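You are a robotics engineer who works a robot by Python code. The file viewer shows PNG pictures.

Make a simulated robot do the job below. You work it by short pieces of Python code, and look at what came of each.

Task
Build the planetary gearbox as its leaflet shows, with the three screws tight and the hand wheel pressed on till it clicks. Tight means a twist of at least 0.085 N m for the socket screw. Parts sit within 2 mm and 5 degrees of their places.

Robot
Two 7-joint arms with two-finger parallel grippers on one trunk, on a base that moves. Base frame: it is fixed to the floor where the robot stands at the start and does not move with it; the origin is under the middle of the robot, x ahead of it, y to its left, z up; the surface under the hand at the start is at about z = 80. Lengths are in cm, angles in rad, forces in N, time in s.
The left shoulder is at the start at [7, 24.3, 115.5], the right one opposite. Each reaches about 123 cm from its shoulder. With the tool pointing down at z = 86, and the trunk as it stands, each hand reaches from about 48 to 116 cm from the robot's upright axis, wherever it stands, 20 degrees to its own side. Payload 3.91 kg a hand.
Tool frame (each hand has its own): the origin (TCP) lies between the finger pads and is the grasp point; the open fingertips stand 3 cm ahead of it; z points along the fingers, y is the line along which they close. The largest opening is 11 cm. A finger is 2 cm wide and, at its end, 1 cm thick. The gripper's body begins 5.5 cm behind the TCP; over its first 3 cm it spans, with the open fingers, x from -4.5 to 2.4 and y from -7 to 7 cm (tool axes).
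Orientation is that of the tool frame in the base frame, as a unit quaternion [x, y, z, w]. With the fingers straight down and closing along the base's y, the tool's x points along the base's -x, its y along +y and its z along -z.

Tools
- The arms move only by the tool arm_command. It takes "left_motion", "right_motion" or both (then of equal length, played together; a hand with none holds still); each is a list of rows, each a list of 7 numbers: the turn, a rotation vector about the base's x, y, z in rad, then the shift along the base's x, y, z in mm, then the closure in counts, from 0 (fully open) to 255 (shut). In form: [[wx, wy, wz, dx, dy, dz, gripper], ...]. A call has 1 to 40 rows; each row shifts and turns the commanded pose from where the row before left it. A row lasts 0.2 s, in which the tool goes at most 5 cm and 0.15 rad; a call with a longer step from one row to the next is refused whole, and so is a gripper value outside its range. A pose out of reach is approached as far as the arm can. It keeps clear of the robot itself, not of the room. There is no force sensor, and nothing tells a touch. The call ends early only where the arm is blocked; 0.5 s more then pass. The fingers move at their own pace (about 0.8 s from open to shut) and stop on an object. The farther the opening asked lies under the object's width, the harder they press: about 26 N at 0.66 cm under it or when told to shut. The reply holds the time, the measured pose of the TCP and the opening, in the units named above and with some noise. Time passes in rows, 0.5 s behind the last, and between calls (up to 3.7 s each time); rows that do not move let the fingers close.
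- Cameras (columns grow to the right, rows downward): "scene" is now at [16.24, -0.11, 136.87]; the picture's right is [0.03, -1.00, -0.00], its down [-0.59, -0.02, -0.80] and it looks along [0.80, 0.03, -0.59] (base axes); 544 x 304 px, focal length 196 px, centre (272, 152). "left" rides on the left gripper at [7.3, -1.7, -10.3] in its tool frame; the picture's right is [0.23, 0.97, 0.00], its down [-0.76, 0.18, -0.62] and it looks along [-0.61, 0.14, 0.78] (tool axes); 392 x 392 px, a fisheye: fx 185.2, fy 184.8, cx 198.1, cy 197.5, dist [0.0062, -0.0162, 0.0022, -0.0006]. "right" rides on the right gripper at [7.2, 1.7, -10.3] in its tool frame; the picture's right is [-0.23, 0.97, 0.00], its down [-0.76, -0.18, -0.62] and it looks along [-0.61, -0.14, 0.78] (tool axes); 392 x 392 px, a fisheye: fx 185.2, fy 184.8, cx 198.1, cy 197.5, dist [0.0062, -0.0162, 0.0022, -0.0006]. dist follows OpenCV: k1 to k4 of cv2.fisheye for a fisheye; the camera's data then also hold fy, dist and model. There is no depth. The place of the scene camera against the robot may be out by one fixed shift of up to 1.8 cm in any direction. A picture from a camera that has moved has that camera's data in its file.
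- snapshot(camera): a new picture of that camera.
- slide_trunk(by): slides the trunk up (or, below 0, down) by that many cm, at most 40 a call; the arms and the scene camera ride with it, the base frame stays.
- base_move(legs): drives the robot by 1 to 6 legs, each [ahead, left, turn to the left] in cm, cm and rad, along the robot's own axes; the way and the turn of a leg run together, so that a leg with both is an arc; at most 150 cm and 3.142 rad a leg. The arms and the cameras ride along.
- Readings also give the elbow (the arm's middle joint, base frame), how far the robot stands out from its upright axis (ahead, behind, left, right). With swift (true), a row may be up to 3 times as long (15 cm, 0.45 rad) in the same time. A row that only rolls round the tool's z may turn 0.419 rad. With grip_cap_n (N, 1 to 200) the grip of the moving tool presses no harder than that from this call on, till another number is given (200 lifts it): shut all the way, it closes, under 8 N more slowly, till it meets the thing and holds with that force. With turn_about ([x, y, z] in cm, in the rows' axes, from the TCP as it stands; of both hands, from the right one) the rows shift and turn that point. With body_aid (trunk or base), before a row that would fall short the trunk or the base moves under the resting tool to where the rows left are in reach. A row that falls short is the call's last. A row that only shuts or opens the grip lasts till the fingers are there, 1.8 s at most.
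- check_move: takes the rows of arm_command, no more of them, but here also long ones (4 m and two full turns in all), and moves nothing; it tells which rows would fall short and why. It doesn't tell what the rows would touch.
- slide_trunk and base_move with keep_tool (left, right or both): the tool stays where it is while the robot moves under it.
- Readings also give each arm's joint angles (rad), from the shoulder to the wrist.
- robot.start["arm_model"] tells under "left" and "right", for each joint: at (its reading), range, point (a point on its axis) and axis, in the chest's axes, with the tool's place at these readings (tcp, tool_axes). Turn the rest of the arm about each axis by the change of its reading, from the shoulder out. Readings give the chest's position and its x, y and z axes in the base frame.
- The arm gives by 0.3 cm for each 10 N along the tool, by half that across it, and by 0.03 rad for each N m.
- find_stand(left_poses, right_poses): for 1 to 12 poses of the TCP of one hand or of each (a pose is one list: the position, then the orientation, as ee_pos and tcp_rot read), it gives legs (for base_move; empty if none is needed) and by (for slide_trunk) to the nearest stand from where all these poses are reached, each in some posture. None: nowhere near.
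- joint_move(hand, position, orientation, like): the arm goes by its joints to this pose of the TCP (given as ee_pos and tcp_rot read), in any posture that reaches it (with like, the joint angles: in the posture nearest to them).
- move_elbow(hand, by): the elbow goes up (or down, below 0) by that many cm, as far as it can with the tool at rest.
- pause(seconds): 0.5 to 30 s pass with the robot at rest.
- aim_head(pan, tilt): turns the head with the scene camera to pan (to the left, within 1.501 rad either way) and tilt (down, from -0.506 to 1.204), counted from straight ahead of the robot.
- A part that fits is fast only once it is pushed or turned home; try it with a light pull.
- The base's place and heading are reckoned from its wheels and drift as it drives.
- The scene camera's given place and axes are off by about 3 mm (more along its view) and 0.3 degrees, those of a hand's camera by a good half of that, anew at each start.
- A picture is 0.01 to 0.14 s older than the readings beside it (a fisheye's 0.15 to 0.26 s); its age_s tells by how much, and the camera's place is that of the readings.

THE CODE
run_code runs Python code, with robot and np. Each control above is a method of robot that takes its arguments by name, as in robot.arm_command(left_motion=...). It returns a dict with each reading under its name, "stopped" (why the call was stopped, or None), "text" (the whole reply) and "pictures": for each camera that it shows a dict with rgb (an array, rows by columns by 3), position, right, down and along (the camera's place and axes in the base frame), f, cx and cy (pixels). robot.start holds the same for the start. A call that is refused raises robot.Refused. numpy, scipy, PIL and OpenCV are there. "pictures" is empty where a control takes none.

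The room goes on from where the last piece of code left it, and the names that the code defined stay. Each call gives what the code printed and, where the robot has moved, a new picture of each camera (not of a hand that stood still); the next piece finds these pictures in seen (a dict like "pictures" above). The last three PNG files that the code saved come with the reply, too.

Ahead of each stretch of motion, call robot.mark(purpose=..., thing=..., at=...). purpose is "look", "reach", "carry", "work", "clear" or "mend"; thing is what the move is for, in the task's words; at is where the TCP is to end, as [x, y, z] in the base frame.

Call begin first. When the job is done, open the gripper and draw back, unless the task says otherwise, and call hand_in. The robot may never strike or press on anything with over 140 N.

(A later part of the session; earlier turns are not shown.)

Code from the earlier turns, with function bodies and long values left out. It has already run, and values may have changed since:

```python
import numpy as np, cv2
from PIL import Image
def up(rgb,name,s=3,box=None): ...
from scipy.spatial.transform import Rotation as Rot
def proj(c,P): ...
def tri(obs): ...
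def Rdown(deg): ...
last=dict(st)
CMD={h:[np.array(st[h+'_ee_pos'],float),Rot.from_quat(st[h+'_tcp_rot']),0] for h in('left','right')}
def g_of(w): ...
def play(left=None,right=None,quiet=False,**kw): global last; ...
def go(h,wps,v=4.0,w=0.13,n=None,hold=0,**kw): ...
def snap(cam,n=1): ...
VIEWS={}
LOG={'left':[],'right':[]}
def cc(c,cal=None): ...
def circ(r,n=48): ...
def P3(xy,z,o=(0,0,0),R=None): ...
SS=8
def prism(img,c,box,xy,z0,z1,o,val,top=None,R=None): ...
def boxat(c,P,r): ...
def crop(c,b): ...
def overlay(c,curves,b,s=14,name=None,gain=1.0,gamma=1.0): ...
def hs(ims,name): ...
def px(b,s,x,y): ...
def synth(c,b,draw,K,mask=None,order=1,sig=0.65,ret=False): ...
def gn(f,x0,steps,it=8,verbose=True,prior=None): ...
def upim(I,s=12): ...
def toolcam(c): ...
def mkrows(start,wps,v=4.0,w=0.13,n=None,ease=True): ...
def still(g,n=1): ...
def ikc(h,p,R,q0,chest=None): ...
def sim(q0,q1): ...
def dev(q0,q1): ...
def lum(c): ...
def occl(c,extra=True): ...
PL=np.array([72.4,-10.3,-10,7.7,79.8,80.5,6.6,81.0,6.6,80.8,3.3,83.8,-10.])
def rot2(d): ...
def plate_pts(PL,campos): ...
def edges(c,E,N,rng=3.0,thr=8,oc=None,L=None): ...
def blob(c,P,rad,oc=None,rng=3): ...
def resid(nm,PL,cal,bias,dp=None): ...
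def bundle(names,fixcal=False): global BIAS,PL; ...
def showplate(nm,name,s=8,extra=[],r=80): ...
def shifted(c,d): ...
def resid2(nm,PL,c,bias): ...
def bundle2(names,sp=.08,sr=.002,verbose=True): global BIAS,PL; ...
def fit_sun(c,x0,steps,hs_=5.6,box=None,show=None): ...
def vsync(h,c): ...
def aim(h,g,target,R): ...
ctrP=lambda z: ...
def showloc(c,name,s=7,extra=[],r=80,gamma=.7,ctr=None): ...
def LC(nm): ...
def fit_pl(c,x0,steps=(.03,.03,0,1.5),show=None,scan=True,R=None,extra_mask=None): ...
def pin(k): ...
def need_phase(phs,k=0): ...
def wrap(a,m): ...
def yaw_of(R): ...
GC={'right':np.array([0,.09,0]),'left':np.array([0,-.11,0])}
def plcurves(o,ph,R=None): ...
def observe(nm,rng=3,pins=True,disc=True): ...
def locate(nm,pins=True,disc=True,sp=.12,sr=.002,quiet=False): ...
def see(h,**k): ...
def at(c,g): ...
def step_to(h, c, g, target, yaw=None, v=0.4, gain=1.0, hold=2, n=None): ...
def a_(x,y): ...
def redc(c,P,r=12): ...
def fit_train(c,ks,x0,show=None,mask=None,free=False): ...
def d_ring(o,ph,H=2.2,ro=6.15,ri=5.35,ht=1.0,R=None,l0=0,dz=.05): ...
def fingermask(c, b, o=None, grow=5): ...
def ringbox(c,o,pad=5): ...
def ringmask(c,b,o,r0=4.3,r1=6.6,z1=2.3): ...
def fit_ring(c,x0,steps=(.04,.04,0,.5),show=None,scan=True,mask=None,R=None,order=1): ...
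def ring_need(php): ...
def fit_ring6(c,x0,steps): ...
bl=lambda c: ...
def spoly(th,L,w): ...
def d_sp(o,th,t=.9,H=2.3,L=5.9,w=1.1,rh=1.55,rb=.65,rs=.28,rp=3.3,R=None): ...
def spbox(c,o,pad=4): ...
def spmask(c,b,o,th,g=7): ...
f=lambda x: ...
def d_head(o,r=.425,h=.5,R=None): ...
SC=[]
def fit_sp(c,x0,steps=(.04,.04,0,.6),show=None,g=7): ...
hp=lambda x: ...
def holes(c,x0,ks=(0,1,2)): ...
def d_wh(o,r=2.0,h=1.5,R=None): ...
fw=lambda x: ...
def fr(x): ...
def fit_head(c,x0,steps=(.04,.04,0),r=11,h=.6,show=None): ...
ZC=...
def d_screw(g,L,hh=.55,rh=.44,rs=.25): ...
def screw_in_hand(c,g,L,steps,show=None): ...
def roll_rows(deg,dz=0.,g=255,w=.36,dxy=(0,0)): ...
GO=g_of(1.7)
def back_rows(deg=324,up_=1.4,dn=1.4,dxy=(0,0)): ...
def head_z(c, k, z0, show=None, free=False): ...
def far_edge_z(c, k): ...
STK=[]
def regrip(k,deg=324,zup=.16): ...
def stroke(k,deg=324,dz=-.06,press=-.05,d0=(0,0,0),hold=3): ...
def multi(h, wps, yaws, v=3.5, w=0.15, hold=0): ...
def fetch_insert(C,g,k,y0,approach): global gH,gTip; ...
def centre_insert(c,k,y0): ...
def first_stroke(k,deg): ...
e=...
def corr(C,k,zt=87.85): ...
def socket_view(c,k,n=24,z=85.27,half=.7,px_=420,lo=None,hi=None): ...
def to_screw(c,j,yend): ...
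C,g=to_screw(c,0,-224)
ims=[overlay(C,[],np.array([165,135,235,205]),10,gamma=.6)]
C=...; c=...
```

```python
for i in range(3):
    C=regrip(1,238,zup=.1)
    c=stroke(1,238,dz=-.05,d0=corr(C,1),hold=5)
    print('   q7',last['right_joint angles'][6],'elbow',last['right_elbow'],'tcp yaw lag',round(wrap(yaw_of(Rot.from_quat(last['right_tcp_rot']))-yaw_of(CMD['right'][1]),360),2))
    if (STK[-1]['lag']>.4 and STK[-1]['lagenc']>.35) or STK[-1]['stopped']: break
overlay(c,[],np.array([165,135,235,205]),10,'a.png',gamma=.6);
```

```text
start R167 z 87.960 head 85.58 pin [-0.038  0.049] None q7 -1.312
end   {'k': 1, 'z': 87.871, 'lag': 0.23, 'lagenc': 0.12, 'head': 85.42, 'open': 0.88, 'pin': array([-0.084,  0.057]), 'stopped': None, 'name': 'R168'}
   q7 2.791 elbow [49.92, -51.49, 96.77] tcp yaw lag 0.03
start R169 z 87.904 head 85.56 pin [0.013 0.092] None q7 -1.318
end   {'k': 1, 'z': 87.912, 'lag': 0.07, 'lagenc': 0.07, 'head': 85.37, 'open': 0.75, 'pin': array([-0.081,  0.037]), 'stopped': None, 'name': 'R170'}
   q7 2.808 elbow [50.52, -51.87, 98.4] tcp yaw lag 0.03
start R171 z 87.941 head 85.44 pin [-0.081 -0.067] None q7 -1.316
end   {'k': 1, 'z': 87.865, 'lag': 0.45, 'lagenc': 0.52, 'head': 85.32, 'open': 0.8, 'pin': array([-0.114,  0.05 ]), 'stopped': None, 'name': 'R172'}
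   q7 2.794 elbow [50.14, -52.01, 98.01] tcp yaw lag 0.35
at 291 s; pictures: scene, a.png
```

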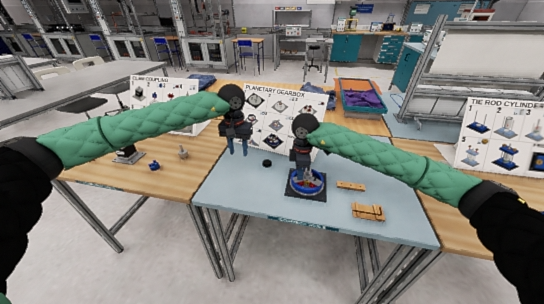

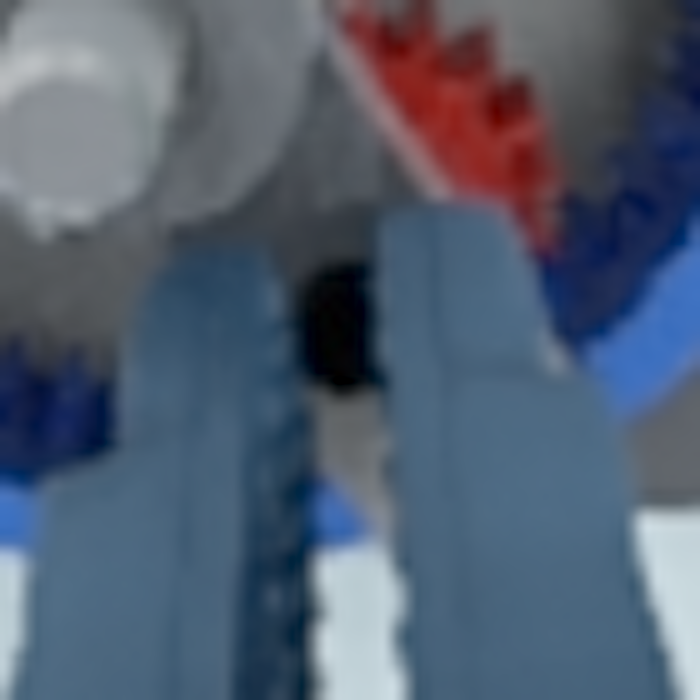

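```python
z_a=c['tp'][0][2];za2=cc(VIEWS[c['name']])['tp'][0][2];za3=last['right_ee_pos'][2]
robot.mark(purpose='work',thing='screw',at=[float(v) for v in c['tp'][0]])
r=play(right=[[0,0,float(np.radians(.35)),0,0,0,255]]+[[0,0,0,0,0,-3.2,255]]*3+still(255,4),quiet=True)
c2=see('right',pins=False);print('sank by',z_a-c2['tp'][0][2],za2-cc(VIEWS[c2['name']])['tp'][0][2],za3-r['right_ee_pos'][2],'of 0.96; opening',r['right_opening'],'head',far_edge_z(c2,1),r['stopped'])
hs([overlay(q,[],np.array([175,145,225,195]),12,gamma=.6) for q in(c,c2)],'a.png')
```

```text
locate R173 d [ 0.132 -0.173  0.038] [ 1.325 -0.237  1.448] n 70 4 rms 0.074 tcp [71.645 -7.305 87.836] tilt [ 0.007 -0.003] yaw 89.7
sank by 0.028960082269648524 0.055659678228934695 0.03999999999999204 of 0.96; opening 0.8 head 85.31 None
at 293 s; pictures: scene, a.png
```

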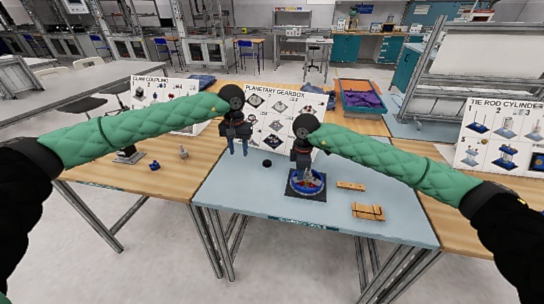

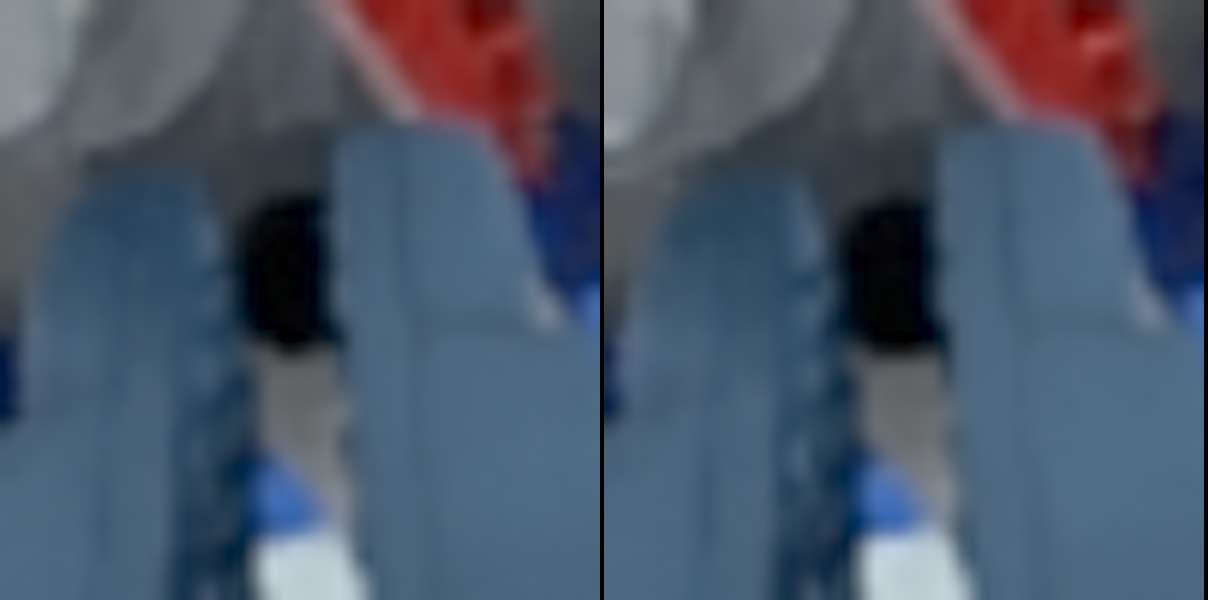

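```python
r=play(right=[[0,0,0,0,0,4.8,255]]*2+[[0,0,float(np.radians(-4.7)),0,0,0,255]]*2+still(255,5),quiet=True)
c=see('right',pins=False);p,R=c['tp']
def lags(c): return [round(float(wrap(yaw_of(R)-yaw_of(CMD['right'][1]),360)),2) for R in(c['tp'][1],cc(VIEWS[c['name']])['tp'][1],Rot.from_quat(last['right_tcp_rot']))]
print('lags',lags(c),'open',r['right_opening'],'q7',r['right_joint angles'][6],r['stopped'],far_edge_z(c,1))
```

```text
locate R174 d [ 0.174 -0.067  0.053] [0.49  1.02  0.446] n 69 4 rms 0.058 tcp [71.639 -7.299 87.836] tilt [ 0.    -0.001] yaw 80.6
lags [0.67, 0.65, 0.56] open 0.8 q7 2.943 None 85.3
at 295 s; pictures: scene, right
```

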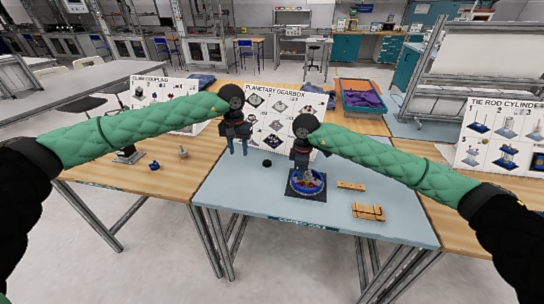

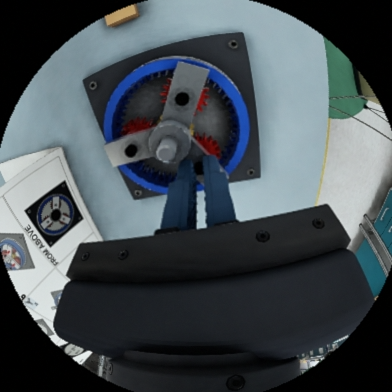

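```python
robot.mark(purpose='clear',thing='screw',at=[71.6,-7.3,91.4])
CMD['right'][0]=c['tp'][0].copy();y_now=wrap(yaw_of(CMD['right'][1]),360)-360;print(y_now)
play(right=still(GO,1)+[[0,0,0,0,0,14,round(GO)],[0,0,0,0,0,22,round(GO)]],quiet=True)
tr=aim('right',GC['right'],np.r_[pin(2),87.8],Rdown(-98))
robot.mark(purpose='reach',thing='screw',at=[float(v) for v in tr])
d=tr-CMD['right'][0]
r=play(right=roll_rows(-98-y_now,0,round(GO),.41,d[:2])+[[0,0,0,0,0,(d[2]+1.3)*5,round(GO)]]*2+still(GO,3),quiet=True)
C=see('right',pins=False);e=pin(2)-at(C,GC['right']+[0,0,2.4])[:2];print(e)
r=go('right',[(CMD['right'][0]+np.r_[e*.7,87.82-C['tp'][0][2]],CMD['right'][1],GO)],v=.6,hold=3,quiet=True)
C=see('right',pins=False);e=pin(2)-at(C,GC['right']+[0,0,2.4])[:2];print(e,'head',far_edge_z(C,2),lags(C))
robot.mark(purpose='work',thing='screw',at=[float(v) for v in tr])
c=stroke(2,174,dz=-.02,press=-.03,d0=corr(C,2,87.8),hold=5);print(lags(c),last['right_joint angles'])
hs([overlay(q,[],np.array([175,145,225,195]),12,gamma=.6) for q in(C,c)],'a.png')
```

```text
-280.05000000000007
Traceback (most recent call last):
  File "code88", line 8, in <module>
    r=play(right=roll_rows(-98-y_now,0,round(GO),.41,d[:2])+[[0,0,0,0,0,(d[2]+1.3)*5,round(GO)]]*2+still(GO,3),quiet=True)
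  File "code6", line 34, in play
    r=robot.arm_command(**{h+'_motion':m[h][i:i+40] for h in m},**kw)
Refused: row 1 steps farther than a row can; nothing moved
at 296 s; pictures: scene, right
```

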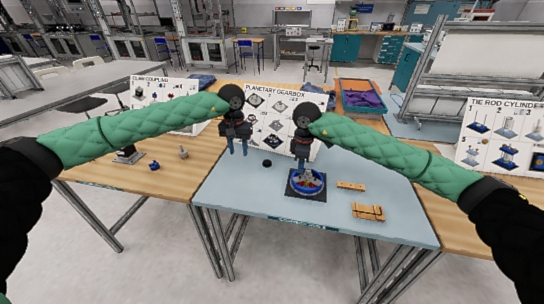

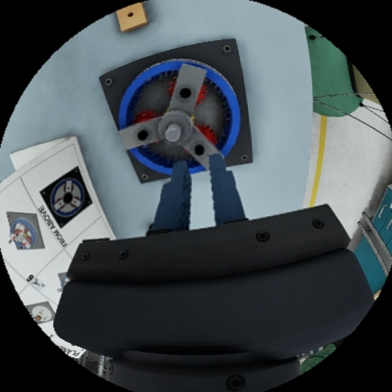

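```python
rows=roll_rows(140,0,round(GO),.41)
s=[CMD['right'][0],Rdown(y_now+140),GO]
rows+=mkrows(s,[(np.r_[tr[:2],CMD['right'][0][2]],Rdown(-98),GO),(tr+[0,0,1.3],Rdown(-98),GO,1.3)],w=.145)+still(GO,3)
r=play(right=rows,quiet=True)
C=see('right',pins=False);e=pin(2)-at(C,GC['right']+[0,0,2.4])[:2];print(e)
r=go('right',[(CMD['right'][0]+np.r_[e*.7,87.82-C['tp'][0][2]],CMD['right'][1],GO)],v=.6,hold=3,quiet=True)
C=see('right',pins=False);e=pin(2)-at(C,GC['right']+[0,0,2.4])[:2];print(e,'head',far_edge_z(C,2),lags(C))
robot.mark(purpose='work',thing='screw',at=[float(v) for v in tr])
c=stroke(2,174,dz=-.02,press=-.03,d0=corr(C,2,87.8),hold=5);print(lags(c),last['right_joint angles'])
hs([overlay(q,[],np.array([175,145,225,195]),12,gamma=.6) for q in(C,c)],'a.png')
```

```text
locate R175 d [-0.036  0.208  0.062] [ 0.176 -0.051  0.062] n 71 3 rms 0.058 tcp [ 70.477 -12.511  89.18 ] tilt [0.001 0.002] yaw -97.5
[ 0.05  -0.206]
locate R176 d [ 0.044  0.295 -0.011] [-0.09  -1.26  -0.333] n 69 3 rms 0.093 tcp [ 70.458 -12.623  87.747] tilt [-0.     0.002] yaw -97.5
[ 0.07  -0.091] head 85.24 [0.5, 0.52, 0.46]
end   {'k': 2, 'z': 87.769, 'lag': 0.82, 'lagenc': 0.74, 'head': 85.35, 'open': 0.86, 'pin': array([-0.07 ,  0.059]), 'stopped': None, 'name': 'R177'}
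[0.82, 0.74, 0.7] [1.117, 0.698, -1.164, 1.967, -1.866, 1.785, 2.758]
at 305 s; pictures: scene, right, a.png
```

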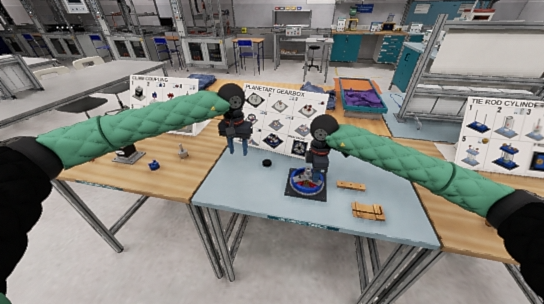

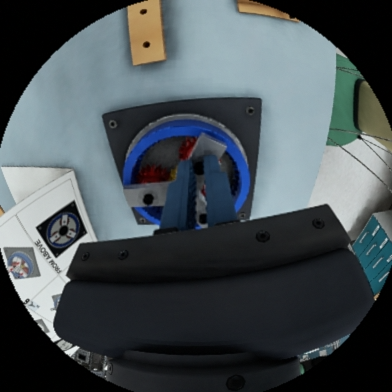

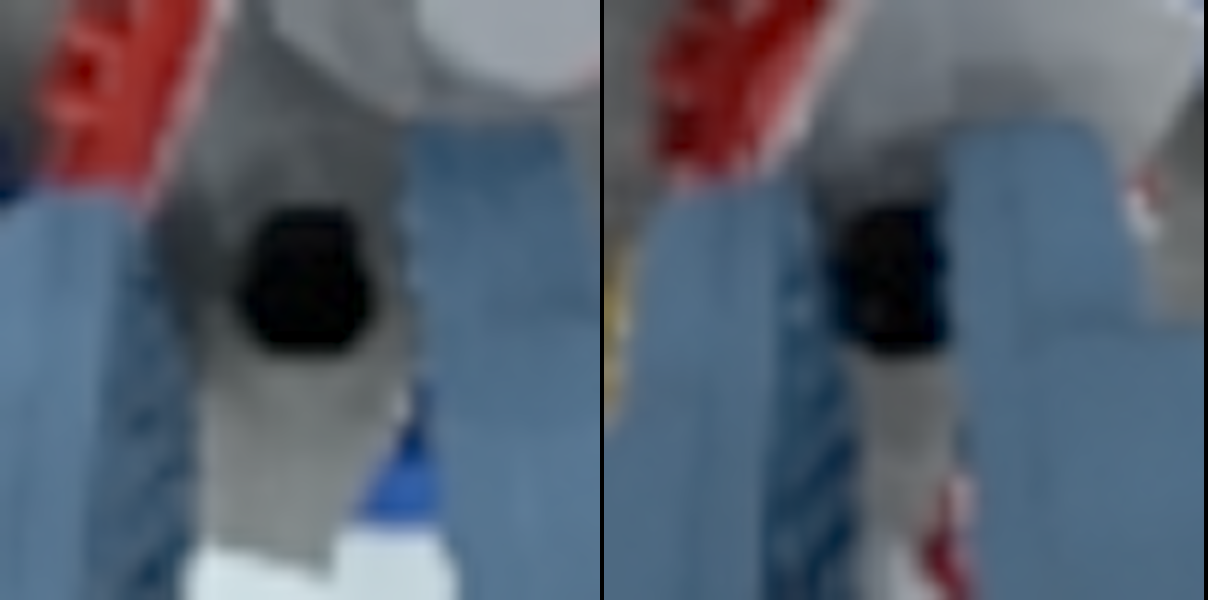

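```python
la=lags(c);q7a=last['right_joint angles'][6]
robot.mark(purpose='clear',thing='screw',at=[70.6,-12.8,92])
r=play(right=still(GO,4),quiet=True)
c2=see('right',pins=False);lb=lags(c2);print(la,lb,'spring-back deg',np.array(la)-lb,'q7',q7a,r['right_joint angles'][6],'N m',np.radians(np.mean(np.array(la)-lb))/.03,'head',far_edge_z(c2,2))
```

```text
locate R178 d [0.278 0.013 0.073] [-1.042  1.76   0.747] n 81 2 rms 0.129 tcp [ 70.626 -12.832  87.782] tilt [-0.002 -0.001] yaw 88.8
[0.82, 0.74, 0.7] [0.8, 0.76, 0.7] spring-back deg [ 0.02 -0.02  0.  ] q7 2.758 2.756 N m -2.1530052456843406e-17 head 85.37
at 306 s; pictures: scene, right
```

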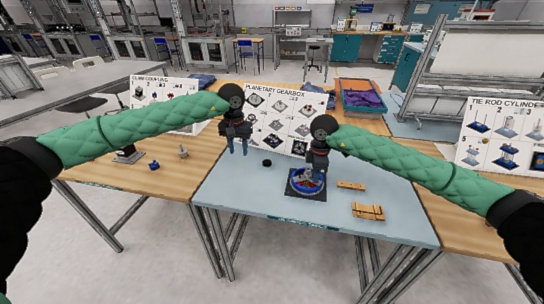

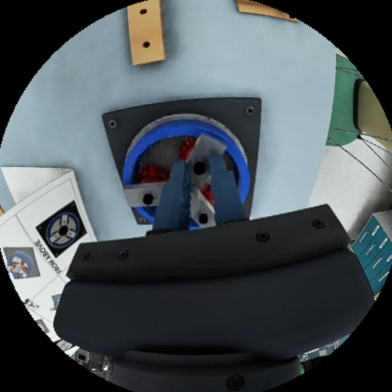

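```python
robot.mark(purpose='work',thing='screw',at=[70.6,-12.8,87.8])
tw=lambda g:[[0,0,float(np.radians(-3)),0,0,0,float(round(g))]]*2+still(g,5)
r=play(right=tw(GO),quiet=True);c3=see('right',pins=False,quiet=True);lf=lags(c3);print('free',lf,r['right_joint angles'][6])
r=play(right=still(255,3)+tw(255),quiet=True);c4=see('right',pins=False,quiet=True);ll=lags(c4);print('gripping',ll,r['right_joint angles'][6],r['right_opening'],r['stopped'])
print('give deg',np.array(ll)-lf,'N m',np.radians(np.mean(np.array(ll)-lf))/.03,far_edge_z(c3,2),far_edge_z(c4,2))
```

```text
free [0.85, 0.78, 0.78] 2.857
gripping [0.8, 0.73, 0.68] 2.962 0.89 None
give deg [-0.05 -0.05 -0.1 ] N m -0.03878509448876287 85.4 85.42
at 310 s; pictures: scene, right
```

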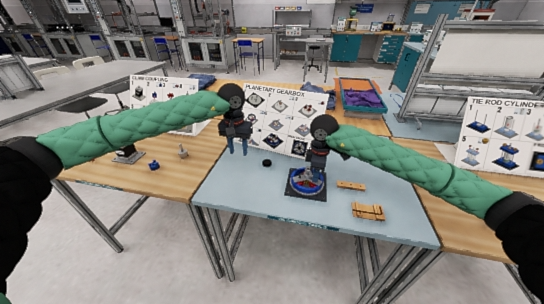

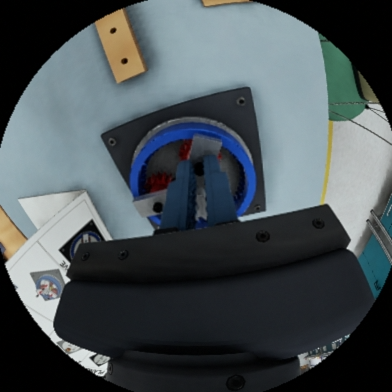

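```python
before=[c2,c3,c4,c]
C=regrip(2,336,zup=.05);print(lags(C))
c5=stroke(2,324,dz=-.02,press=-.03,d0=corr(C,2,87.8),hold=3);print(lags(c5))
r=play(right=still(GO,3),quiet=True);c6=see('right',pins=False,quiet=True)
print('open views: before',far_edge_z(c2,2),far_edge_z(c3,2),'after',far_edge_z(c6,2),lags(c6))
for q in(c2,c6): head_z(q,2,85.3)
def ortho_k(c,k,z,half=1.6,px_=480):
    g=(np.arange(px_)+.5)/px_*2*half-half;X=pin(k)[0]-g[:,None]+0*g[None,:];Y=pin(k)[1]-g[None,:]+0*g[:,None];uv=proj(c,np.stack([X,Y,np.full_like(X,z)],-1)).astype(np.float32)
    im=np.clip(cv2.remap(np.asarray(c['rgb'],np.float32),uv[...,0],uv[...,1],cv2.INTER_CUBIC),0,255);im=(255*(im/255)**.6).astype(np.uint8)
    cv2.circle(im,(px_//2,px_//2),int(.425/half*px_/2),(0,255,0),1);return im
hs([ortho_k(q,2,85.27) for q in(c2,c6,C)],'a.png')
```

```text
start R181 z 87.737 head 85.37 pin [-0.142  0.04 ] None q7 -2.85
[0.78, 0.69, 0.72]
end   {'k': 2, 'z': 87.862, 'lag': 0.54, 'lagenc': 0.45, 'head': 85.35, 'open': 0.85, 'pin': array([-0.122,  0.054]), 'stopped': None, 'name': 'R182'}
[0.54, 0.45, 0.38]
open views: before 85.37 85.4 after 85.35 [0.54, 0.47, 0.38]
fit [85.268  0.     0.   ] rms 9.79
fit [85.236  0.     0.   ] rms 11.04
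at 321 s; pictures: scene, right, a.png
```

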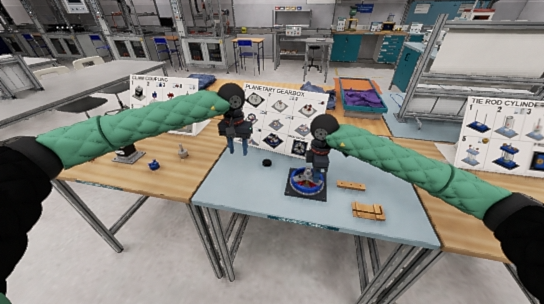

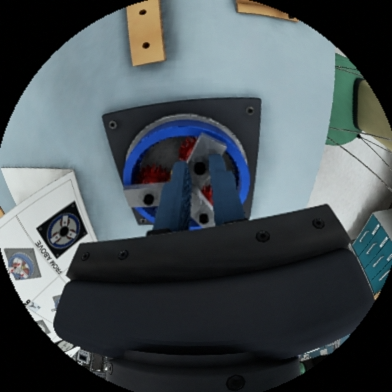

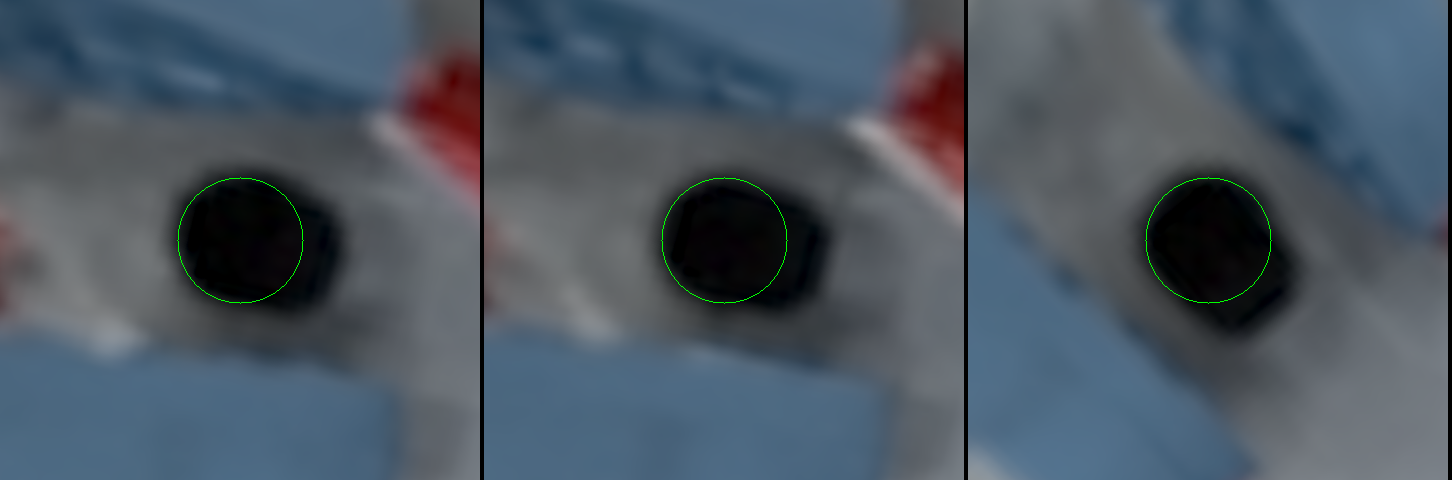

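```python
print(last['text'])
prev=None
for c in LOG['right']:
    nm=[k for k,v in VIEWS.items() if v is c]
    if not nm: continue
    nm=nm[0]
    if int(''.join(ch for ch in nm if ch.isdigit()))<121: continue
    Rc=c['cmd'][1];Rv=LC(nm)['tp'][1];Re=cc(c)['tp'][1];Rq=Rot.from_quat(c['eq'])
    print(nm,'cmd %.1f'%wrap(yaw_of(Rc),360),'g',c['cmd'][2],'open',c['open'],'lag',[round(float(wrap(yaw_of(R)-yaw_of(Rc),360)),2) for R in(Rv,Re,Rq)],'z %.2f'%LC(nm)['tp'][0][2],'dz %.2f'%(LC(nm)['tp'][0][2]-c['cmd'][0][2]))
```

```text
t: 321.4
left_ee_pos: [75.88, 16.14, 95.18]
left_tcp_rot: [0.089, 0.996, 0.0, 0.001]
left_opening: 4.17
left_joint angles: [1.407, 0.749, -1.365, 1.862, -1.67, 1.688, -2.227]
left_elbow: [48.95, 58.65, 109.31]
right_ee_pos: [70.6, -12.83, 87.79]
right_tcp_rot: [-0.697, 0.717, 0.001, 0.001]
right_opening: 1.64
right_joint angles: [1.094, 0.691, -1.131, 1.965, -1.876, 1.808, 2.754]
right_elbow: [46.71, -56.08, 96.76]
right joints allow a turn about the tool's z of: [0.349, -5.76]
trunk travel left (down, up): [-60.0, 34.0]
robot x, y, heading: [-0.34, -0.21, 0.003]
stands out: [81.6, 27.0, 67.2, 65.3]
chest position: [1.13, 0.03, 115.3]
chest axes: [[0.9999, 0.0, -0.0101], [0.0, 1.0, -0.0002], [0.0101, 0.0002, 0.9999]]
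head pan, tilt: [0.033, 0.628]
R121 cmd 30.0 g 209.0 open 1.96 lag [-0.14, -0.09, -0.2] z 84.52 dz -0.03
R122 cmd 30.0 g 255.0 open 0.9 lag [-0.13, -0.09, -0.2] z 84.56 dz -0.03
R123 cmd 52.0 g 255.0 open 0.9 lag [-0.02, -0.04, -0.15] z 89.30 dz -0.09
R124 cmd 52.0 g 255.0 open 0.9 lag [-0.04, -0.11, -0.15] z 88.90 dz 0.06
R125 cmd 52.0 g 255.0 open 0.9 lag [0.01, -0.02, -0.15] z 88.70 dz 0.02
R126 cmd 52.0 g 255.0 open 0.89 lag [-0.03, -0.11, -0.15] z 87.89 dz 0.02
R127 cmd 52.0 g 255.0 open 0.89 lag [-0.03, -0.12, -0.15] z 87.89 dz 0.17
R128 cmd -38.0 g 255.0 open 0.89 lag [0.64, 0.15, -0.03] z 87.84 dz 0.12
R129 cmd -155.0 g 255.0 open 0.88 lag [0.51, 0.12, 0.07] z 87.80 dz 0.11
R130 cmd 88.0 g 255.0 open 0.88 lag [0.32, -0.09, -0.11] z 87.79 dz 0.13
R131 cmd 52.0 g 216.0 open 1.67 lag [0.05, 0.01, -0.05] z 87.90 dz 0.09
R132 cmd 88.0 g 255.0 open 0.86 lag [-0.22, -0.24, -0.27] z 87.81 dz 0.15
R133 cmd 52.0 g 216.0 open 1.65 lag [-0.1, -0.01, -0.2] z 87.78 dz -0.03
R134 cmd 88.0 g 255.0 open 0.9 lag [-0.2, -0.27, -0.27] z 87.73 dz 0.08
R135 cmd 52.0 g 216.0 open 1.69 lag [0.03, -0.01, -0.05] z 87.65 dz -0.16
R136 cmd 88.0 g 255.0 open 0.82 lag [-0.14, -0.2, -0.11] z 87.73 dz -0.14
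R137 cmd 52.0 g 216.0 open 1.65 lag [-0.02, -0.08, -0.05] z 87.90 dz -0.09
R138 cmd 88.0 g 255.0 open 0.86 lag [-0.02, -0.03, 0.06] z 87.86 dz -0.02
R139 cmd 30.0 g 209.0 open 1.96 lag [-0.08, -0.06, -0.09] z 86.28 dz 0.13
R140 cmd 30.0 g 209.0 open 1.96 lag [-0.09, -0.22, -0.09] z 84.64 dz 0.20
R141 cmd 26.0 g 255.0 open 0.89 lag [-0.2, -0.18, -0.23] z 89.52 dz -0.01
R142 cmd 26.0 g 255.0 open 0.89 lag [-0.2, -0.2, -0.23] z 89.01 dz 0.05
R143 cmd 26.0 g 255.0 open 0.89 lag [-0.2, -0.2, -0.23] z 88.79 dz 0.01
R144 cmd 26.0 g 255.0 open 0.88 lag [-0.19, -0.26, -0.23] z 87.91 dz 0.05
R145 cmd 136.0 g 255.0 open 0.88 lag [-0.22, -0.23, -0.31] z 87.83 dz 0.13
R146 cmd 26.0 g 216.0 open 1.66 lag [-0.13, -0.24, -0.23] z 87.87 dz 0.05
R147 cmd 136.0 g 255.0 open 0.83 lag [-0.13, -0.19, -0.05] z 87.79 dz 0.07
R148 cmd 26.0 g 216.0 open 1.65 lag [-0.15, -0.27, -0.23] z 87.93 dz 0.10
R149 cmd 136.0 g 255.0 open 0.83 lag [0.02, -0.3, -0.41] z 87.85 dz 0.12
R150 cmd 26.0 g 216.0 open 1.66 lag [-0.05, -0.12, -0.23] z 88.05 dz 0.20
R151 cmd 136.0 g 255.0 open 0.87 lag [-0.16, -0.39, -0.41] z 87.89 dz 0.28
R152 cmd 26.0 g 216.0 open 1.68 lag [0.08, 0.03, 0.02] z 87.92 dz 0.23
R153 cmd 136.0 g 255.0 open 0.87 lag [-0.21, -0.33, -0.31] z 87.85 dz 0.25
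R154 cmd 26.0 g 216.0 open 1.68 lag [0.27, 0.14, 0.13] z 87.95 dz 0.26
R155 cmd 136.0 g 255.0 open 0.78 lag [0.41, 0.33, 0.31] z 87.86 dz 0.33
R156 cmd 30.0 g 209.0 open 2.01 lag [0.07, 0.04, 0.02] z 86.19 dz 0.04
R157 cmd 30.0 g 209.0 open 2.01 lag [0.05, 0.06, 0.02] z 84.68 dz 0.15
R158 cmd -33.0 g 255.0 open 0.89 lag [0.28, 0.31, 0.23] z 89.62 dz 0.09
R159 cmd -33.0 g 255.0 open 0.89 lag [0.25, 0.16, 0.23] z 88.96 dz 0.00
R160 cmd -33.0 g 255.0 open 0.89 lag [0.27, 0.22, 0.23] z 88.83 dz 0.00
R161 cmd -33.0 g 255.0 open 0.88 lag [0.3, 0.35, 0.23] z 87.93 dz 0.07
R162 cmd 89.0 g 255.0 open 0.85 lag [0.48, 0.5, 0.35] z 87.82 dz 0.11
R163 cmd -33.0 g 216.0 open 1.65 lag [0.06, -0.01, -0.1] z 87.71 dz -0.10
R164 cmd 89.0 g 255.0 open 0.87 lag [0.04, 0.05, 0.03] z 87.81 dz 0.00
R165 cmd -33.0 g 216.0 open 1.69 lag [0.3, 0.24, 0.23] z 87.93 dz 0.02
R166 cmd 89.0 g 255.0 open 0.89 lag [0.29, -0.03, -0.13] z 87.81 dz -0.00
R167 cmd -33.0 g 216.0 open 1.67 lag [0.38, 0.33, 0.23] z 87.96 dz 0.05
R168 cmd 89.0 g 255.0 open 0.88 lag [0.23, 0.12, 0.03] z 87.87 dz 0.14
R169 cmd -33.0 g 216.0 open 1.69 lag [0.41, 0.43, 0.37] z 87.90 dz 0.07
R170 cmd 89.0 g 255.0 open 0.75 lag [0.07, 0.07, 0.03] z 87.91 dz 0.18
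R171 cmd -33.0 g 216.0 open 1.69 lag [0.66, 0.65, 0.59] z 87.94 dz 0.11
R172 cmd 89.0 g 255.0 open 0.8 lag [0.45, 0.52, 0.35] z 87.87 dz 0.20
R173 cmd 89.3 g 255.0 open 0.8 lag [0.38, 0.29, 0.33] z 87.84 dz 1.13
R174 cmd 79.9 g 255.0 open 0.8 lag [0.67, 0.65, 0.56] z 87.84 dz 0.17
R175 cmd -98.0 g 216.0 open 1.68 lag [0.53, 0.53, 0.46] z 89.18 dz 0.08
R176 cmd -98.0 g 216.0 open 1.68 lag [0.5, 0.52, 0.46] z 87.75 dz 0.01
R177 cmd 88.0 g 255.0 open 0.86 lag [0.82, 0.74, 0.7] z 87.77 dz 0.08
R178 cmd 88.0 g 216.0 open 1.68 lag [0.8, 0.76, 0.7] z 87.78 dz 0.09
R179 cmd 82.0 g 216.0 open 1.68 lag [0.85, 0.78, 0.78] z 87.79 dz 0.10
R180 cmd 76.0 g 255.0 open 0.89 lag [0.8, 0.73, 0.68] z 87.77 dz 0.08
R181 cmd 52.0 g 216.0 open 1.68 lag [0.78, 0.69, 0.72] z 87.74 dz -0.00
R182 cmd 88.0 g 255.0 open 0.85 lag [0.54, 0.45, 0.38] z 87.86 dz 0.17
R183 cmd 88.0 g 216.0 open 1.64 lag [0.54, 0.47, 0.38] z 87.82 dz 0.13
at 321 s; pictures: none, as the robot has not moved
```

```python
def pairtest(k,opened=True):
    r=play(right=tw(GO),quiet=True);a=see('right',pins=False,quiet=True);lf=lags(a)
    r=play(right=still(255,3)+tw(255),quiet=True);b=see('right',pins=False,quiet=True);ll=lags(b)
    d=np.mean(np.array(ll)-lf);print('free',lf,'gripping',ll,'q7',r['right_joint angles'][6],'open',r['right_opening'],'give %.2f deg = %.2f N m'%(d,np.radians(d)/.03),'head',far_edge_z(a,k),'z %.2f'%b['tp'][0][2],r['stopped']);return b,d
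c,d=pairtest(2)
```

```text
free [0.59, 0.54, 0.46] gripping [0.75, 0.68, 0.6] q7 2.955 open 0.93 give 0.15 deg = 0.09 N m head 85.39 z 87.85 None
at 325 s; pictures: scene, right
```

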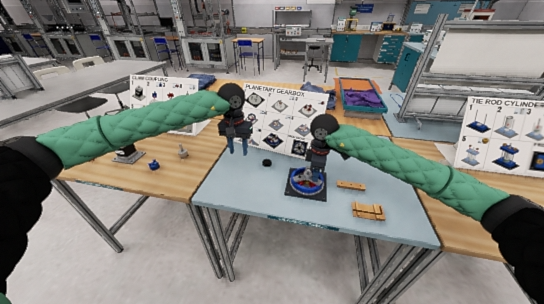

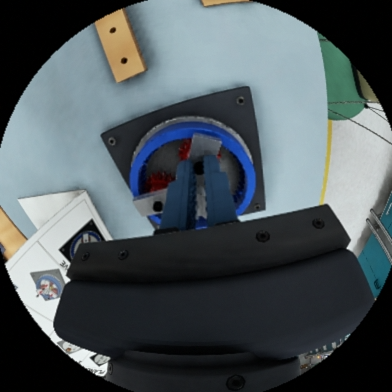

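```python
robot.mark(purpose='clear',thing='screw',at=[70.6,-12.8,91.4])
CMD['right'][0]=c['tp'][0].copy()
r=play(right=still(GO,1)+[[0,0,0,0,0,14,round(GO)],[0,0,0,0,0,22,round(GO)]]+still(GO,2),quiet=True)
CU=see('right',pins=False);LP=see('left',pins=False)
def fit_top(k,nms,z0=85.3,free=True,show=None):
    vb=[]
    for nm in nms:
        c=LC(nm);o=np.r_[pin(k),85.05];rr=int(.8*185/np.linalg.norm(c['position']-o))+1;b=boxat(c,o,rr);m=fingermask(c,b,grow=3)
        if m.mean()>.85 and (b[2]-b[0])==2*rr and (b[3]-b[1])==2*rr: vb.append((c,b,m,nm))
    def dr(x):
        def d(lab,c,b):
            q=np.r_[pin(k)+x[1:3],0];prism(lab,c,b,circ(.25,16),ZC,x[0]-.5,q,1,1);prism(lab,c,b,circ(x[3],24),min(x[0]-.5,x[4]),x[0],q,1,1)
        return d
    f=lambda x:np.concatenate([synth(c,b,dr(x),2,m,order=1) for c,b,m,_ in vb])
    print(k,[v[3] for v in vb]);x=gn(f,[z0,0,0,.44,ZC],[.06,.03*free,.03*free,.02,.06],8)
    if show is not None: show.append(np.hstack([cv2.resize(upim(crop(c,b)*1.5,10),(160,160)) for c,b,m,_ in vb[:10]]))
    return x
rng_=lambda a,b:[n for n in VIEWS if n[1:].isdigit() and a<=int(n[1:])<=b]
sh=[]
fit_top(0,rng_(156,190),show=sh);fit_top(1,rng_(175,190),show=sh);fit_top(2,rng_(183,190),show=sh);fit_top(2,rng_(139,174),show=sh)
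W=max(s.shape[1] for s in sh);Image.fromarray(np.vstack([np.pad(s,((0,4),(0,W-s.shape[1]),(0,0))) for s in sh])).save('a.png')
hs([overlay(LP,[P3(circ(.425),85.27,np.r_[pin(k),0]) for k in range(3)],boxat(LP,np.r_[PL[:2],85],32),16,gamma=.7)],'b.png')
ims=[]
for nm in('R21','R7','R2'):
    q=LC(nm);b=boxat(q,[59.5,-29.5,82],{'R21':68,'R7':42,'R2':48}[nm]);print(nm,b);ims.append(overlay(q,[],b,{'R21':6,'R7':6,'R2':6}[nm],gamma=.7))
hs(ims,'c.png')
```

```text
locate R186 d [ 0.049 -0.033  0.061] [-0.249  1.757  2.077] n 80 2 rms 0.117 tcp [ 70.534 -12.923  91.286] tilt [-0.001  0.003] yaw 76.7
locate L187 d [-0.134  0.021  0.072] [-0.836  0.297 -0.213] n 44 2 rms 0.082 tcp [75.858 16.08  95.343] tilt [-0.001 -0.001] yaw -10.3
0 ['R162', 'R164', 'R166', 'R168', 'R170', 'R172', 'R173', 'R174', 'R175', 'R176', 'L187']
fit [85.225 -0.006  0.001  0.461 84.591] rms 7.38
1 ['R175', 'R176', 'L187']
fit [85.28   0.006 -0.007  0.467 84.698] rms 8.71
2 ['R186']
fit [84.987  0.061  0.118  0.475 84.435] rms 6.06
2 ['R141', 'R142', 'R143', 'R144', 'R145', 'R146', 'R147', 'R148', 'R149', 'R150', 'R151', 'R152', 'R153', 'R154', 'R155', 'R162', 'R164', 'R166', 'R168', 'R170', 'R172', 'R173', 'R174']
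fit [85.226  0.007  0.013  0.469 84.711] rms 9.39
R21 [184   0 320 110]
R7 [213 105 297 189]
R2 [246   6 342 102]
at 327 s; pictures: scene, right, a.png, b.png, c.png
```

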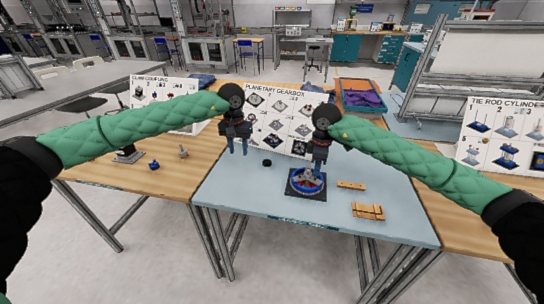

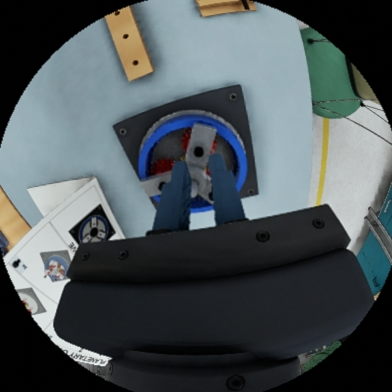

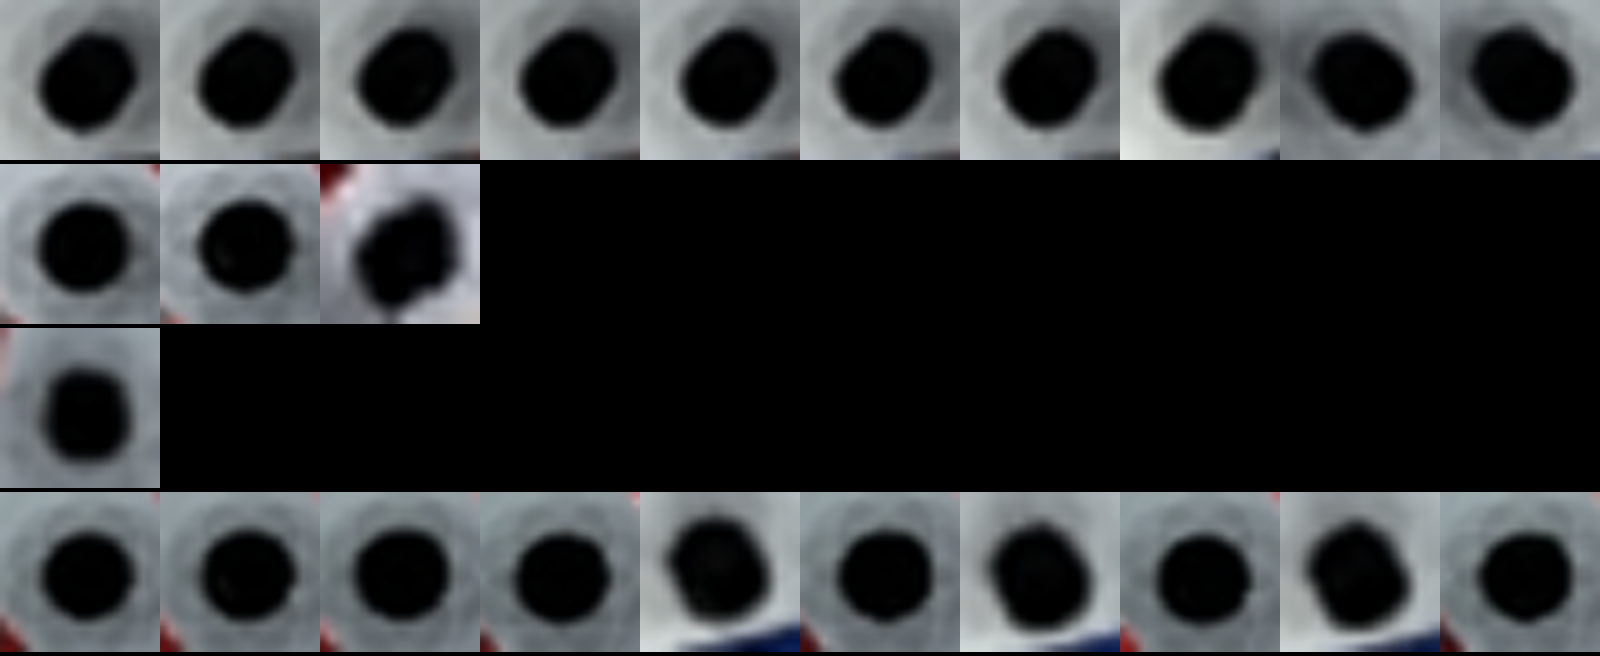

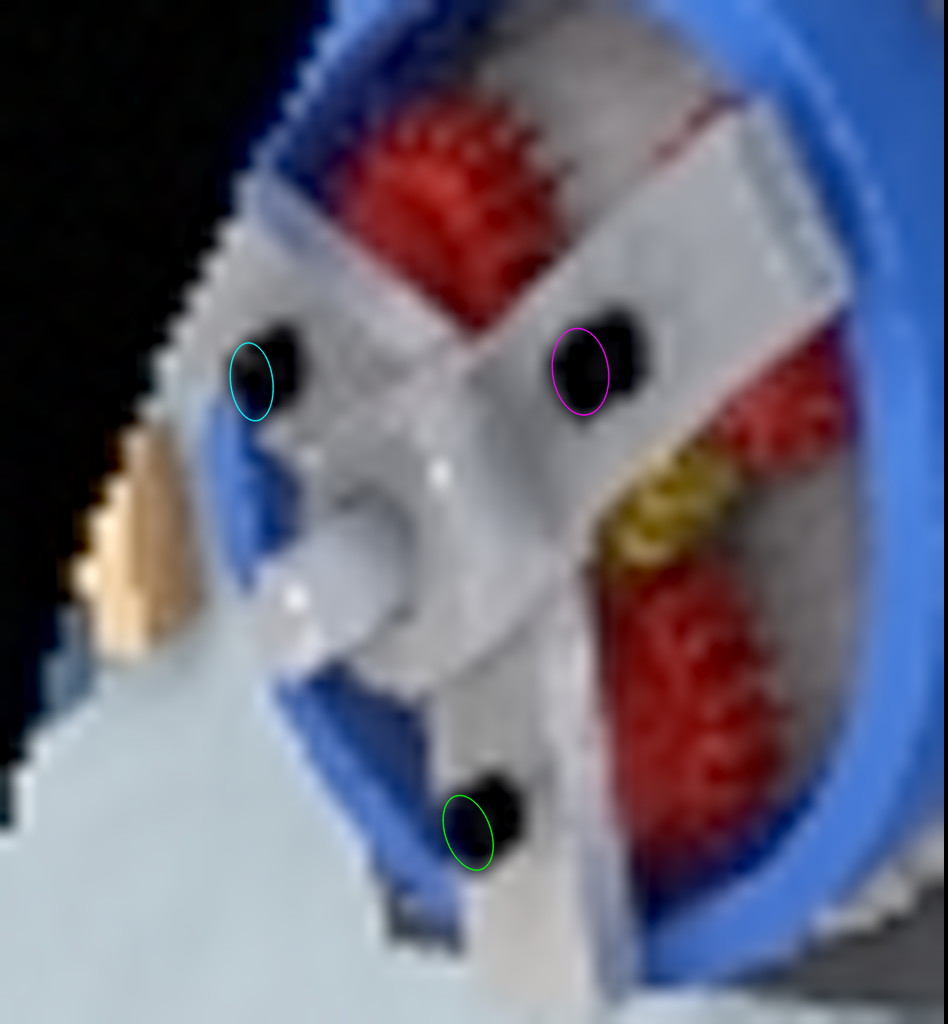

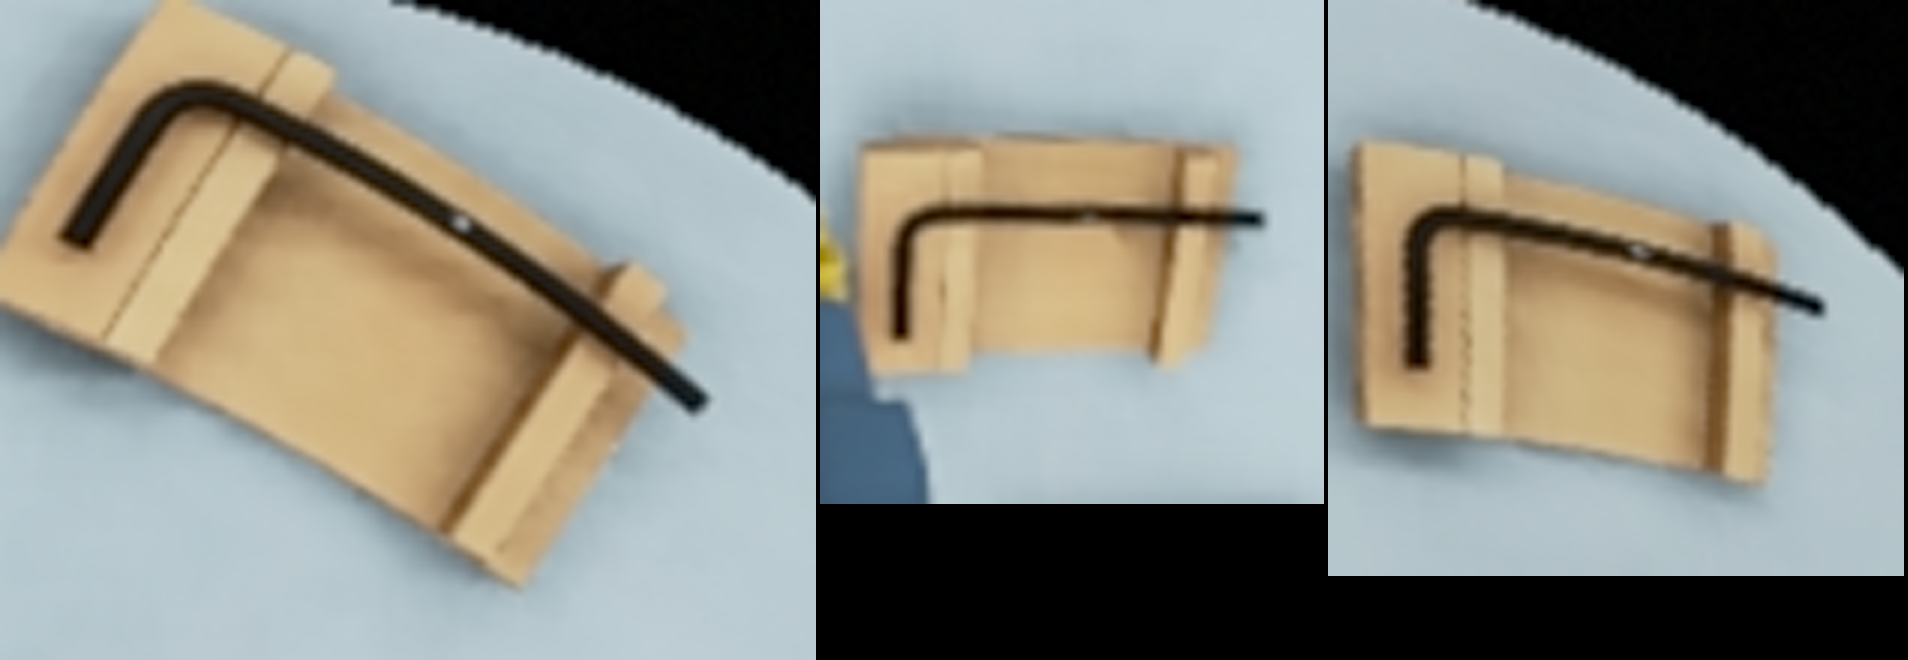

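```python
def keyline(B,el,es,Ll,Ls,rb=.7):
    # B corner, el along the long leg to its tip, es along the short leg
    a=np.linspace(0,np.pi/2,7);arc=[B+(el+es)*rb-es*rb*np.cos(t)-el*rb*np.sin(t) for t in a]
    return np.array([B+el*s for s in np.linspace(Ll,rb,12)[:-1]]+arc+[B+es*s for s in np.linspace(rb,Ls,5)[1:]])
def d_key(P,r=.22):
    def dr(lab,c,b):
        for A,Bq in zip(P[:-1],P[1:]):
            t=(Bq-A)/np.linalg.norm(Bq-A);u=np.cross(t,[.3,.5,.81]);u/=np.linalg.norm(u);v=np.cross(t,u);C_=circ(r,10);ring=C_[:,:1]*u+C_[:,1:]*v
            uv=(proj(c,np.vstack([A+ring,Bq+ring]))-b[:2]+.5)*SS-.5;cv2.fillConvexPoly(lab,cv2.convexHull(np.round(uv*16).astype(np.int32)),1,shift=4)
    return dr
def keymask(c,b,P,g=.6):
    t=np.zeros(((b[3]-b[1])*SS,(b[2]-b[0])*SS),np.uint8);P2=P.copy();P2[0]+=(P[0]-P[1])*.6;P2[-1]+=(P[-1]-P[-2])*.6;d_key(P2,g)(t,c,b);return (t[SS//2::SS,SS//2::SS]>0)&fingermask(c,b)
def keybox(c,P,pad=9): uv=proj(c,P);return np.clip(np.r_[uv.min(0)-pad,uv.max(0)+pad],0,392).astype(int)
c21,c7,c2_=LC('R21'),LC('R7'),LC('R2')
tip=tri([(c21,*px((184,0),6,700,405)),(c7,*px((213,105),6,444,220)),(c2_,*px((246,6),6,495,308))]);se=tri([(c21,*px((184,0),6,76,241)),(c7,*px((213,105),6,82,338)),(c2_,*px((246,6),6,90,368))]);print(tip,se)
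for nm,a,b_,d_ in(('rib2 far L',(520,588),(352,368),(440,486)),('rib1 far corner',(155,362),(148,372),(178,436)),('rib1 near corner',(335,70),(162,152),(174,165)),('rib2 far inner top',(455,535),(338,358),(400,476))):
    print(nm,tri([(c21,*px((184,0),6,*a)),(c7,*px((213,105),6,*b_)),(c2_,*px((246,6),6,*d_))]))
def kp(x):
    el=np.r_[rot2(x[3])@[1,0],0];es=np.r_[rot2(x[3]-90)@[1,0],0];return keyline(x[:3],el,es,x[4],x[5],x[6])
el0=rot2(79.6)@[1,0];Ll0=(tip[0]-se[0])[:2]@el0;B0=tip[0]-np.r_[el0,0]*Ll0;x0=np.r_[B0,79.6,Ll0,np.linalg.norm(se[0]-B0),.7];print(x0)
vs=[LC(n) for n in('R21','R7','R2','R6','R121','R12','R8','R128','R161','L115')];vb=[(q,keybox(q,kp(x0))) for q in vs];ms=[keymask(q,b,kp(x0),.75) for q,b in vb]
xk=gn(lambda x:np.concatenate([synth(q,b,d_key(kp(x)),2,m,order=1) for (q,b),m in zip(vb,ms) if m.sum()>30]),x0,[.05,.05,.06,.4,.08,.08,.1],8)
```

```text
(array([ 59.483, -24.305,  81.78 ]), [array([0.42, 0.33]), array([-0.11,  0.11]), array([-0.26, -0.23])]) (array([ 61.032, -33.983,  81.849]), [array([0.14, 0.24]), array([-0.16,  0.07]), array([ 0.04, -0.21])])
rib2 far L (array([ 63.711, -26.327,  81.578]), [array([-3.22, -2.63]), array([3.1, 0.7]), array([-1.05, -0.01])])
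rib1 far corner (array([ 62.519, -32.375,  81.606]), [array([0.03, 0.1 ]), array([0.23, 0.15]), array([-0.37, -0.25])])
rib1 near corner (array([ 56.753, -31.354,  81.505]), [array([0.72, 0.64]), array([-0.29,  0.36]), array([-0.38, -0.62])])
rib2 far inner top (array([ 63.465, -27.054,  81.13 ]), [array([0.36, 0.41]), array([0.35, 0.43]), array([-0.84, -0.7 ])])
[ 57.815 -33.393  81.78   79.6     9.24    3.271   0.7  ]
fit [ 57.839 -33.426  81.713  79.807   9.174   3.286   0.901] rms 26.58
at 327 s; pictures: none, as the robot has not moved
```

```python
s=snap('scene',4); up(s['rgb'],'sc.png',3)
r=snap('right',4); up(r['rgb'],'r.png',3)
l=snap('left',4); up(l['rgb'],'l.png',3)
print(xk, kp(xk)[[0,-1]])
print(robot.start['arm_model'])
print(robot.start.get('text'))
```

```text
[ 57.839 -33.426  81.713  79.807   9.174   3.286   0.901] [[ 59.463 -24.397  81.713]
 [ 61.074 -34.007  81.713]]
{'left': {'at': [1.50779, 0.48764, -1.30446, 1.81793, -1.57359, 1.81026, -1.81985], 'range': [[-1.15192, 2.96706], [-0.40143, 2.56563], [-2.56563, 2.56563], [0.03491, 2.51327], [-2.86234, 2.86234], [-2.00713, 2.00713], [-3.00197, 3.00197]], 'point': [[6.12, 15.97, 0.07], [6.12, 24.63, 0.04], [20.43, 32.23, -0.78], [55.55, 46.8, -1.8], [62.92, 32.7, 2.16], [70.93, 0.78, 10.5], [71.01, 0.75, 5.0]], 'axis': [[0.0, -1.0, 0.0033], [0.0554, 0.0033, 0.9985], [-0.8821, -0.4684, 0.0505], [0.0697, -0.2358, -0.9693], [-0.236, 0.9402, -0.2457], [0.9691, 0.2465, 0.0126], [-0.0143, 0.0054, 0.9999]], 'slides': [False, False, False, False, False, False, False], 'tcp': [71.2, 0.68, -8.5], 'tool_axes': [[-0.9999, 0.0, -0.0143], [0.0001, 1.0, -0.0054], [0.0143, -0.0054, -0.9999]]}, 'right': {'at': [0.32934, 1.87693, -0.25115, 2.18219, -1.28648, 1.47498, -2.62916], 'range': [[-1.15192, 2.96706], [-0.40143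, 2.56563], [-2.56563, 2.56563], [0.03491, 2.51327], [-2.86234, 2.86234], [-2.00713, 2.00713], [-3.00197, 3.00197]], 'point': [[6.12, -15.2, 0.17], [6.12, -23.87, 0.2], [4.5, -39.32, 4.86], [4.41, -75.66, 16.11], [20.12, -70.95, 15.82], [49.65, -54.47, 12.91], [49.73, -54.5, 7.41]], 'axis': [[0.0, -1.0, 0.0033], [-0.9437, -0.0011, -0.3307], [-0.0997, -0.9526, 0.2875], [-0.0708, 0.295, 0.9529], [0.8699, 0.4857, -0.0857], [-0.4884, 0.8726, -0.012], [0.0146, -0.0056, -0.9999]], 'slides': [False, False, False, False, False, False, False], 'tcp': [49.93, -54.57, -6.09], 'tool_axes': [[-0.9999, 0.0021, -0.0146], [0.0022, 1.0, -0.0056], [0.0146, -0.0056, -0.9999]]}}
t: 0.0
left_ee_pos: [72.77, 0.09, 105.85]
left_tcp_rot: [0.0, 1.0, 0.001, -0.001]
left_opening: 11.0
left_joint angles: [1.508, 0.487, -1.304, 1.819, -1.574, 1.81, -1.82]
left_elbow: [56.31, 46.47, 113.38]
right_ee_pos: [51.6, -55.3, 108.21]
right_tcp_rot: [0.001, 1.0, 0.002, 0.0]
right_opening: 11.0
right_joint angles: [0.33, 1.876, -0.251, 2.182, -1.286, 1.475, -2.628]
right_elbow: [5.26, -76.35, 131.38]
trunk travel left (down, up): [-60.0, 34.0]
robot x, y, heading: [-0.34, -0.21, 0.003]
stands out: [78.2, 27.0, 54.4, 85.9]
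chest position: [1.03, -0.36, 115.41]
chest axes: [[1.0, 0.0, -0.0076], [0.0, 1.0, 0.0033], [0.0076, -0.0033, 1.0]]
head pan, tilt: [0.033, 0.628]
at 327 s; pictures: sc.png, r.png, l.png
```

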